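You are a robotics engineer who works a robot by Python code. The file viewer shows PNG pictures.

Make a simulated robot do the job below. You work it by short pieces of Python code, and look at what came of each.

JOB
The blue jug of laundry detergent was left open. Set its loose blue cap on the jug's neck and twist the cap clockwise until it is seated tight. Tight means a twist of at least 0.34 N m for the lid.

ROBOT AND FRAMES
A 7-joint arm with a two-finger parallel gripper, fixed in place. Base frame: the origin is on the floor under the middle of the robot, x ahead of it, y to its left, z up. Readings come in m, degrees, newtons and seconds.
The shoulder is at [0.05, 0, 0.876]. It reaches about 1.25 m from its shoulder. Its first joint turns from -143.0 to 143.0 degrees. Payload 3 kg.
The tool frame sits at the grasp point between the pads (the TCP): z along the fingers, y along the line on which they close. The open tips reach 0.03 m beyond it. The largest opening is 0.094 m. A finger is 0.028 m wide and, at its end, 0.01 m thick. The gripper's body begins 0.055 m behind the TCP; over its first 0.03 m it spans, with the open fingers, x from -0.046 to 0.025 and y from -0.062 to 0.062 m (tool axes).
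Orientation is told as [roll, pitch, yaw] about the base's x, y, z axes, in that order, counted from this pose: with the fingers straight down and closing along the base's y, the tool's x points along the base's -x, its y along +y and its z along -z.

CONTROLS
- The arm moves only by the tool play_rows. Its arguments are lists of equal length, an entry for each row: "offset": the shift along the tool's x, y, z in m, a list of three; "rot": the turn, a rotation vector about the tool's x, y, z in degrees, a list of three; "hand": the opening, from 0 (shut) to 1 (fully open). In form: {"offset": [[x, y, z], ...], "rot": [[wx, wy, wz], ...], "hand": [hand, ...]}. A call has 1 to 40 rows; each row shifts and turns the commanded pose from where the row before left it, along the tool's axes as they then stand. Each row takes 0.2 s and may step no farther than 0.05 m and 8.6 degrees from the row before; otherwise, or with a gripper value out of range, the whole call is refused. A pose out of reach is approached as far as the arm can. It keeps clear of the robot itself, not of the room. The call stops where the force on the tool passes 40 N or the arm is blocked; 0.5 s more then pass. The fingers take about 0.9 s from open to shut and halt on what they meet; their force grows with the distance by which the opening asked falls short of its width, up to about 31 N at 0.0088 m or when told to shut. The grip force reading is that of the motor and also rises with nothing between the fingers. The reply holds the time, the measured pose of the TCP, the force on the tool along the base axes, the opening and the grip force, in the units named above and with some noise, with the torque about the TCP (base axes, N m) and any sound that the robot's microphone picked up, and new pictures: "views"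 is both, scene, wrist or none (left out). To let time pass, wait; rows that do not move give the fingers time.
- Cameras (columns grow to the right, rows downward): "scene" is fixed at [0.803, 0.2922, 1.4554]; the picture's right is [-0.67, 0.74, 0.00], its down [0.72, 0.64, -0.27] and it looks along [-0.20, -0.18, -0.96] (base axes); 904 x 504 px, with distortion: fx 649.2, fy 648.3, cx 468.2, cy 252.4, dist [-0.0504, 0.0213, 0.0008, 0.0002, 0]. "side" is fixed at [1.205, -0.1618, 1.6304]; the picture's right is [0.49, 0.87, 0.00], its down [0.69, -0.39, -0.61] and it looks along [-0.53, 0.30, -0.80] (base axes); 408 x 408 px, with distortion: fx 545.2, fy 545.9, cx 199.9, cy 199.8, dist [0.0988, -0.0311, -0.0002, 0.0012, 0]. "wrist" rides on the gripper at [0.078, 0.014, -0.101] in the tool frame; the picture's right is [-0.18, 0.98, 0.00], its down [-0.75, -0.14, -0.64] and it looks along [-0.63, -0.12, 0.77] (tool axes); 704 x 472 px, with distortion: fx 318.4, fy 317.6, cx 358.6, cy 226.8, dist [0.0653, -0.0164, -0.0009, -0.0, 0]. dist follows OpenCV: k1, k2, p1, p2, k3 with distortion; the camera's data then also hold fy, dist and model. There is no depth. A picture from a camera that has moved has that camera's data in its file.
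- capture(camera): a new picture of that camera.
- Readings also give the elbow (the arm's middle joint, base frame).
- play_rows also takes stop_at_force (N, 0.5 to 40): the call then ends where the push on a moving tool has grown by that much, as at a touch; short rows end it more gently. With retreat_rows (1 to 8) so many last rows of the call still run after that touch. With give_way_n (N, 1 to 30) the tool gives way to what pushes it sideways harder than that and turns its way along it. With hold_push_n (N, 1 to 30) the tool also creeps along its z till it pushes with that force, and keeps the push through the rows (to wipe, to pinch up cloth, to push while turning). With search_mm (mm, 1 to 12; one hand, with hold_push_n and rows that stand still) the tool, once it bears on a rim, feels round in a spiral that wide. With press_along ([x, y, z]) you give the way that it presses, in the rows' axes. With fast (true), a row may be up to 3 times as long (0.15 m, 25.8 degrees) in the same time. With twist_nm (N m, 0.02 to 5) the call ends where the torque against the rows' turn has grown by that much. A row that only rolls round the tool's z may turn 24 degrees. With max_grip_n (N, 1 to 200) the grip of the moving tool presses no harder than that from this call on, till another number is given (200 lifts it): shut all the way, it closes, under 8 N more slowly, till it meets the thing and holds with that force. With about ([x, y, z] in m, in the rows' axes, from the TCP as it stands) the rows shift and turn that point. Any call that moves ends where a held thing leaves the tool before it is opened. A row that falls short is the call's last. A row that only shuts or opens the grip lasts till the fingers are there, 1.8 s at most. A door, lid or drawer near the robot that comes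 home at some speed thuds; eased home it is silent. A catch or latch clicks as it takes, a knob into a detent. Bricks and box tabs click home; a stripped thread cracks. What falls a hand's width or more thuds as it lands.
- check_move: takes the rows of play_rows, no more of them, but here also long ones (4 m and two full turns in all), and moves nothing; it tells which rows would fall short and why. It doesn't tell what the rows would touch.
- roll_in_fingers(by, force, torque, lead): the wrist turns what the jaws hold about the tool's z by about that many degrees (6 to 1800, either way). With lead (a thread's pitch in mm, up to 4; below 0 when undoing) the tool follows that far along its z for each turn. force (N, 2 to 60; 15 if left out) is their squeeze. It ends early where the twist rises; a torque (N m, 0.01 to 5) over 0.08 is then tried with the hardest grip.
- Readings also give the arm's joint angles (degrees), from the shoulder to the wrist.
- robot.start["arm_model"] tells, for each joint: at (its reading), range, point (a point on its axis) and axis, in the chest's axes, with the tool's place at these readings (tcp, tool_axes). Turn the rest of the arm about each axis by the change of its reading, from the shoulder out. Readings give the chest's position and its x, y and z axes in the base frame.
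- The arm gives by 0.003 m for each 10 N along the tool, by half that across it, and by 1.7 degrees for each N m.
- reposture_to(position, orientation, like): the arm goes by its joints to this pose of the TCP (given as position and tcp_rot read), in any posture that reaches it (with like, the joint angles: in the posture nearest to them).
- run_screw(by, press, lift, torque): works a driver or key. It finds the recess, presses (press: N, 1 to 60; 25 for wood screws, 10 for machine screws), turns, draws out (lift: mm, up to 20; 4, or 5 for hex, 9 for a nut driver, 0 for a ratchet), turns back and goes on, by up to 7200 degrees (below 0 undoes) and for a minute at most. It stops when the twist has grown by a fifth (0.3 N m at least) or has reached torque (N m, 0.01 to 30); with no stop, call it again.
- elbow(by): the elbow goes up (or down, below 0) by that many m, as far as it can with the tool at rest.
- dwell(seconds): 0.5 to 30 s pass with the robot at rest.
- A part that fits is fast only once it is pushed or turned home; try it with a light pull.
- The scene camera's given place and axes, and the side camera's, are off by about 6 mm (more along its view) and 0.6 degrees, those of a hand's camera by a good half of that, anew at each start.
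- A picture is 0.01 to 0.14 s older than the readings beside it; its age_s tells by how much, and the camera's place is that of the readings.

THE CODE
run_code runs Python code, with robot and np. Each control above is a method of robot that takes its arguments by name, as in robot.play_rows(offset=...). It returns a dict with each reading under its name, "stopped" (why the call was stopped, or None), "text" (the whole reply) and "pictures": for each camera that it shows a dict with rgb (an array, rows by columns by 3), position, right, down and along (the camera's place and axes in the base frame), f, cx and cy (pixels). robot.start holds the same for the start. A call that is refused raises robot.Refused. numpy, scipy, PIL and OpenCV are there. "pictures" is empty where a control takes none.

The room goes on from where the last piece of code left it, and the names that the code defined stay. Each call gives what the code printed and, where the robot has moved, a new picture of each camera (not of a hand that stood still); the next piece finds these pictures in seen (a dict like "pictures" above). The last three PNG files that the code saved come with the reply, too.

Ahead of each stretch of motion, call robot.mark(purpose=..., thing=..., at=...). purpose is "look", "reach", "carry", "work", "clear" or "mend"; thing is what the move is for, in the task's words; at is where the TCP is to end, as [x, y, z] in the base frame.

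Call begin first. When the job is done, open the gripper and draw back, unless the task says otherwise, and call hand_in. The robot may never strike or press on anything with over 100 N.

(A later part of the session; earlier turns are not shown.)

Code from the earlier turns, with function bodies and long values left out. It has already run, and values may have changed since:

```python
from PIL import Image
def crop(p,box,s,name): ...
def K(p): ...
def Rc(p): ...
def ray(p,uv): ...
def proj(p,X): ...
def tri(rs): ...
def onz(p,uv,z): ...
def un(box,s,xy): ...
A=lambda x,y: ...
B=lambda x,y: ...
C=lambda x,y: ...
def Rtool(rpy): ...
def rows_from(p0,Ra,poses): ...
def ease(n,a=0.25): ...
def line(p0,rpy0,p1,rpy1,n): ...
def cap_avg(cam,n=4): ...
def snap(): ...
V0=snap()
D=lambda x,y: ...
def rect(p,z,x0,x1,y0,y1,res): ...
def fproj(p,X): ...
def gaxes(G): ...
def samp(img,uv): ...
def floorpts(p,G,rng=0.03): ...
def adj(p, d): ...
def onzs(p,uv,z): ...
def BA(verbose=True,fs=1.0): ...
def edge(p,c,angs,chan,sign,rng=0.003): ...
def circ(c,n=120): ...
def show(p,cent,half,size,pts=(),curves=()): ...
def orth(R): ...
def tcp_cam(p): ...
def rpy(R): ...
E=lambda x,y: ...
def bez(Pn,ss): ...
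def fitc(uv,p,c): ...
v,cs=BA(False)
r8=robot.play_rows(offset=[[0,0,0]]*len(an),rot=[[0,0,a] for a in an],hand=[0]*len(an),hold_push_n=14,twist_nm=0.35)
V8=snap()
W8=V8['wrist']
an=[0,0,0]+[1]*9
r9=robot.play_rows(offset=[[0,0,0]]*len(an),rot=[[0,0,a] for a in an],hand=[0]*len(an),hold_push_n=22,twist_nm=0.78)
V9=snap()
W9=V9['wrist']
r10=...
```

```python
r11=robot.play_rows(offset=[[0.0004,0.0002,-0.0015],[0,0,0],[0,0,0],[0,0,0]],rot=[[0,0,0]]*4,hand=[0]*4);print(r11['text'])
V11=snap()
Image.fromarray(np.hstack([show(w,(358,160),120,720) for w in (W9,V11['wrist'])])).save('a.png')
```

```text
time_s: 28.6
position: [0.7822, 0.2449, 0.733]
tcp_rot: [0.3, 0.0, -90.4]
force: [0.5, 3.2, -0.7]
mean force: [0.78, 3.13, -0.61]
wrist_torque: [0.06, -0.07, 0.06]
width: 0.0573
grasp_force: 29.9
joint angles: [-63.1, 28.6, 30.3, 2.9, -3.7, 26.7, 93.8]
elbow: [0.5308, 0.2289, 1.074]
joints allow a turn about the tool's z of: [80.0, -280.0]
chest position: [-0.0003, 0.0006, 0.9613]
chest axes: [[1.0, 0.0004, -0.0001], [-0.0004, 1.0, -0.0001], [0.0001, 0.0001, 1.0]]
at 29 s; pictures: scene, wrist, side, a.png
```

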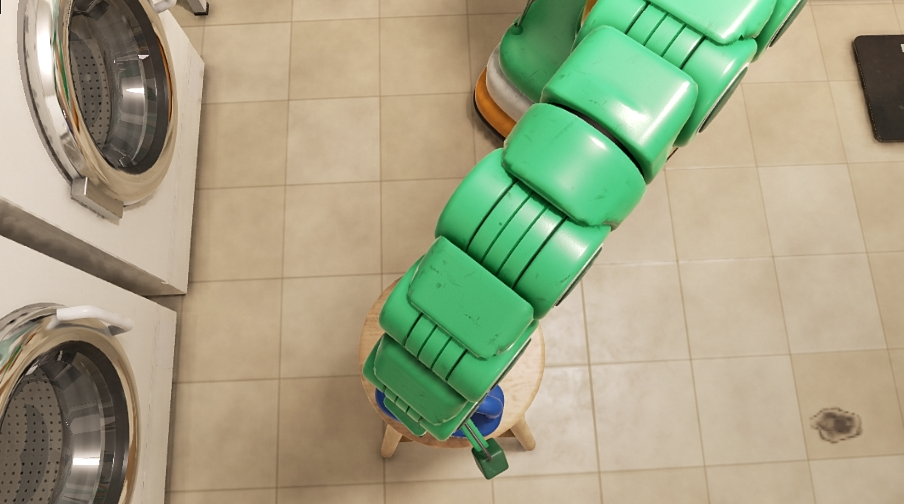

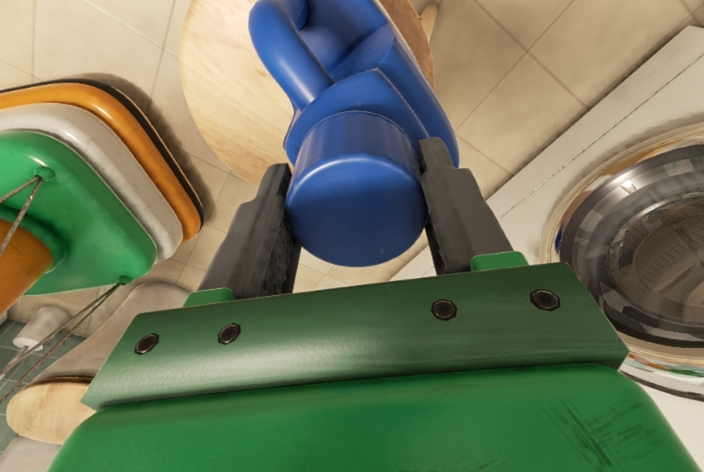

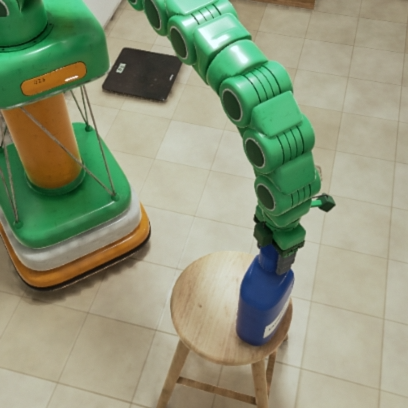

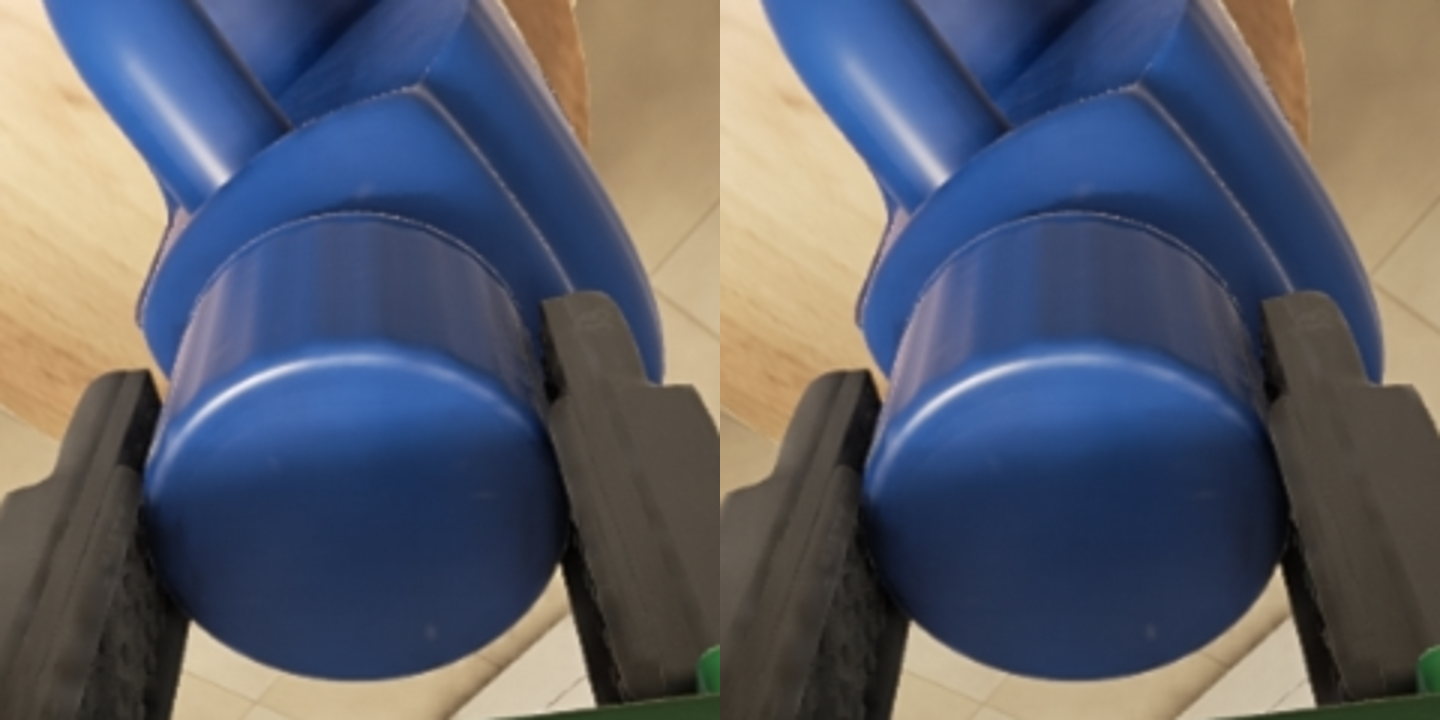

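```python
st=np.array([0.7825,0.2443,0.733]);en=np.array([0.70,0.17,0.90]);Rn=Rtool([0.2,0,-90.5])
Q=bez([st,st+[0,0,0.12],st+[-0.01,-0.01,0.14],en],ease(10))
o,r=rows_from(st,Rn,[(q,Rn) for q in Q])
o=[[0,0,0]]+o;r=[[0,0,0]]*len(o)
c=robot.check_move(offset=o,rot=r,hand=[1]*len(o));print(c['text'])
if 'every row' in c['text']:
    robot.mark(purpose='clear',thing='blue cap on the jug',at=en.tolist())
    r12=robot.play_rows(offset=o,rot=r,hand=[1]*len(o));print(r12['text'])
    V12=snap()
    def wc(k,V): q=dict(cs[k]);q['rgb']=V[k]['rgb'];return q
    top=[0.782,0.244,0.7335,0.028]
    Image.fromarray(np.hstack([show(wc('side',V0),(266,285),70,700),show(wc('side',V12),(266,285),70,700,[],[circ(top,40)])])).save('a.png')
    Image.fromarray(np.hstack([show(wc('scene',V0),(445,380),90,720),show(wc('scene',V12),(445,380),90,720,[],[circ(top,40)])])).save('b.png')
```

```text
every row is in reach
time_s: 32.2
position: [0.7011, 0.1695, 0.9019]
tcp_rot: [0.4, -0.3, -90.6]
force: [0.5, 0.0, -0.6]
wrist_torque: [0.03, -0.01, 0.01]
width: 0.094
grasp_force: 0.0
joint angles: [-60.8, 11.8, 35.0, 12.4, -52.9, 24.9, 112.4]
elbow: [0.4733, 0.0803, 1.2618]
joints allow a turn about the tool's z of: [60.0, -280.0]
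chest position: [-0.0003, 0.0005, 0.9613]
chest axes: [[1.0, 0.0004, -0.0001], [-0.0004, 1.0, -0.0001], [0.0001, 0.0001, 1.0]]
at 32 s; pictures: scene, wrist, side, a.png, b.png
```

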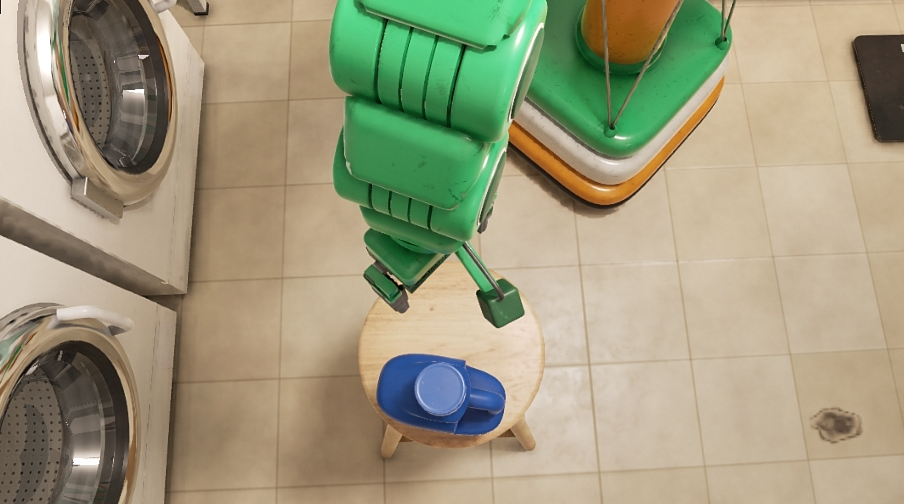

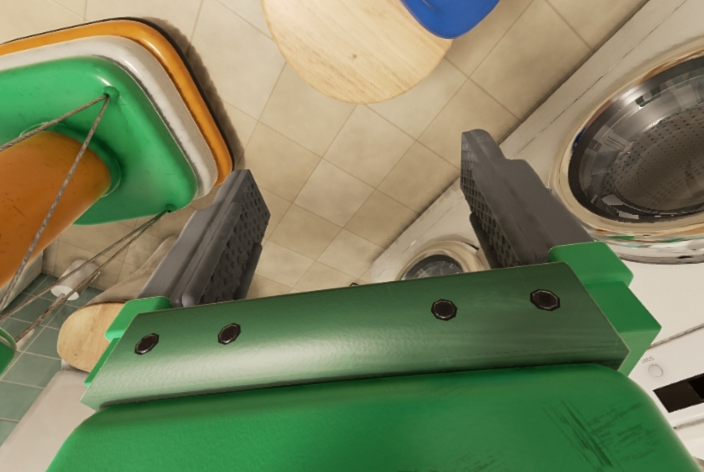

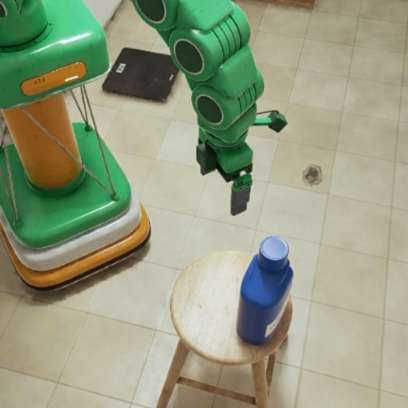

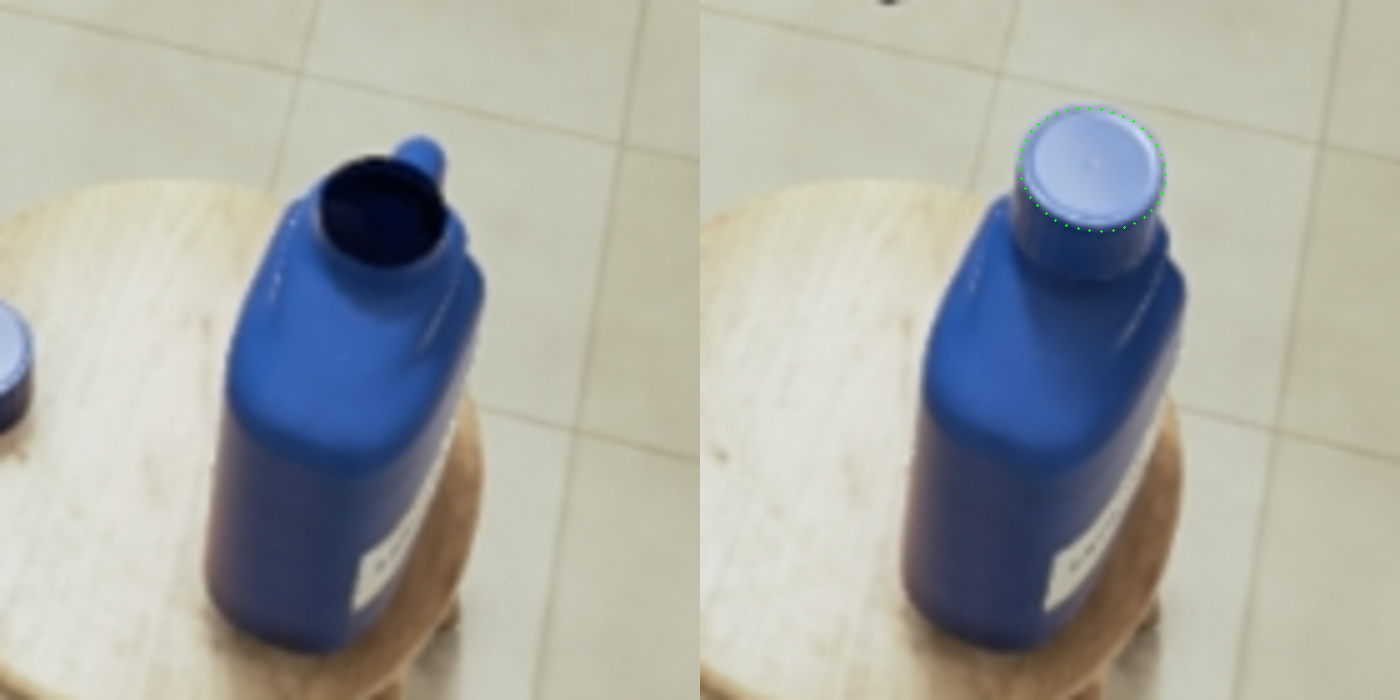

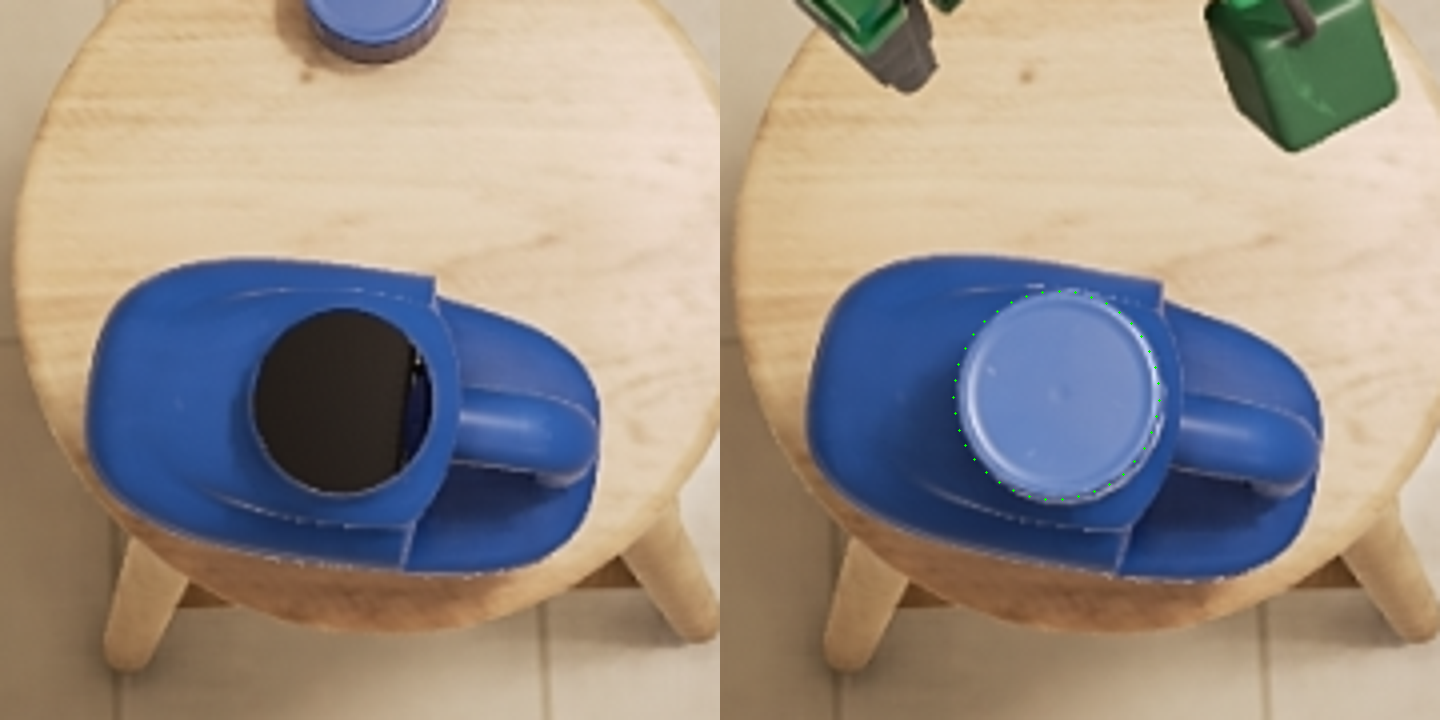

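Request:
hand_in()

```text
Handed in.
```

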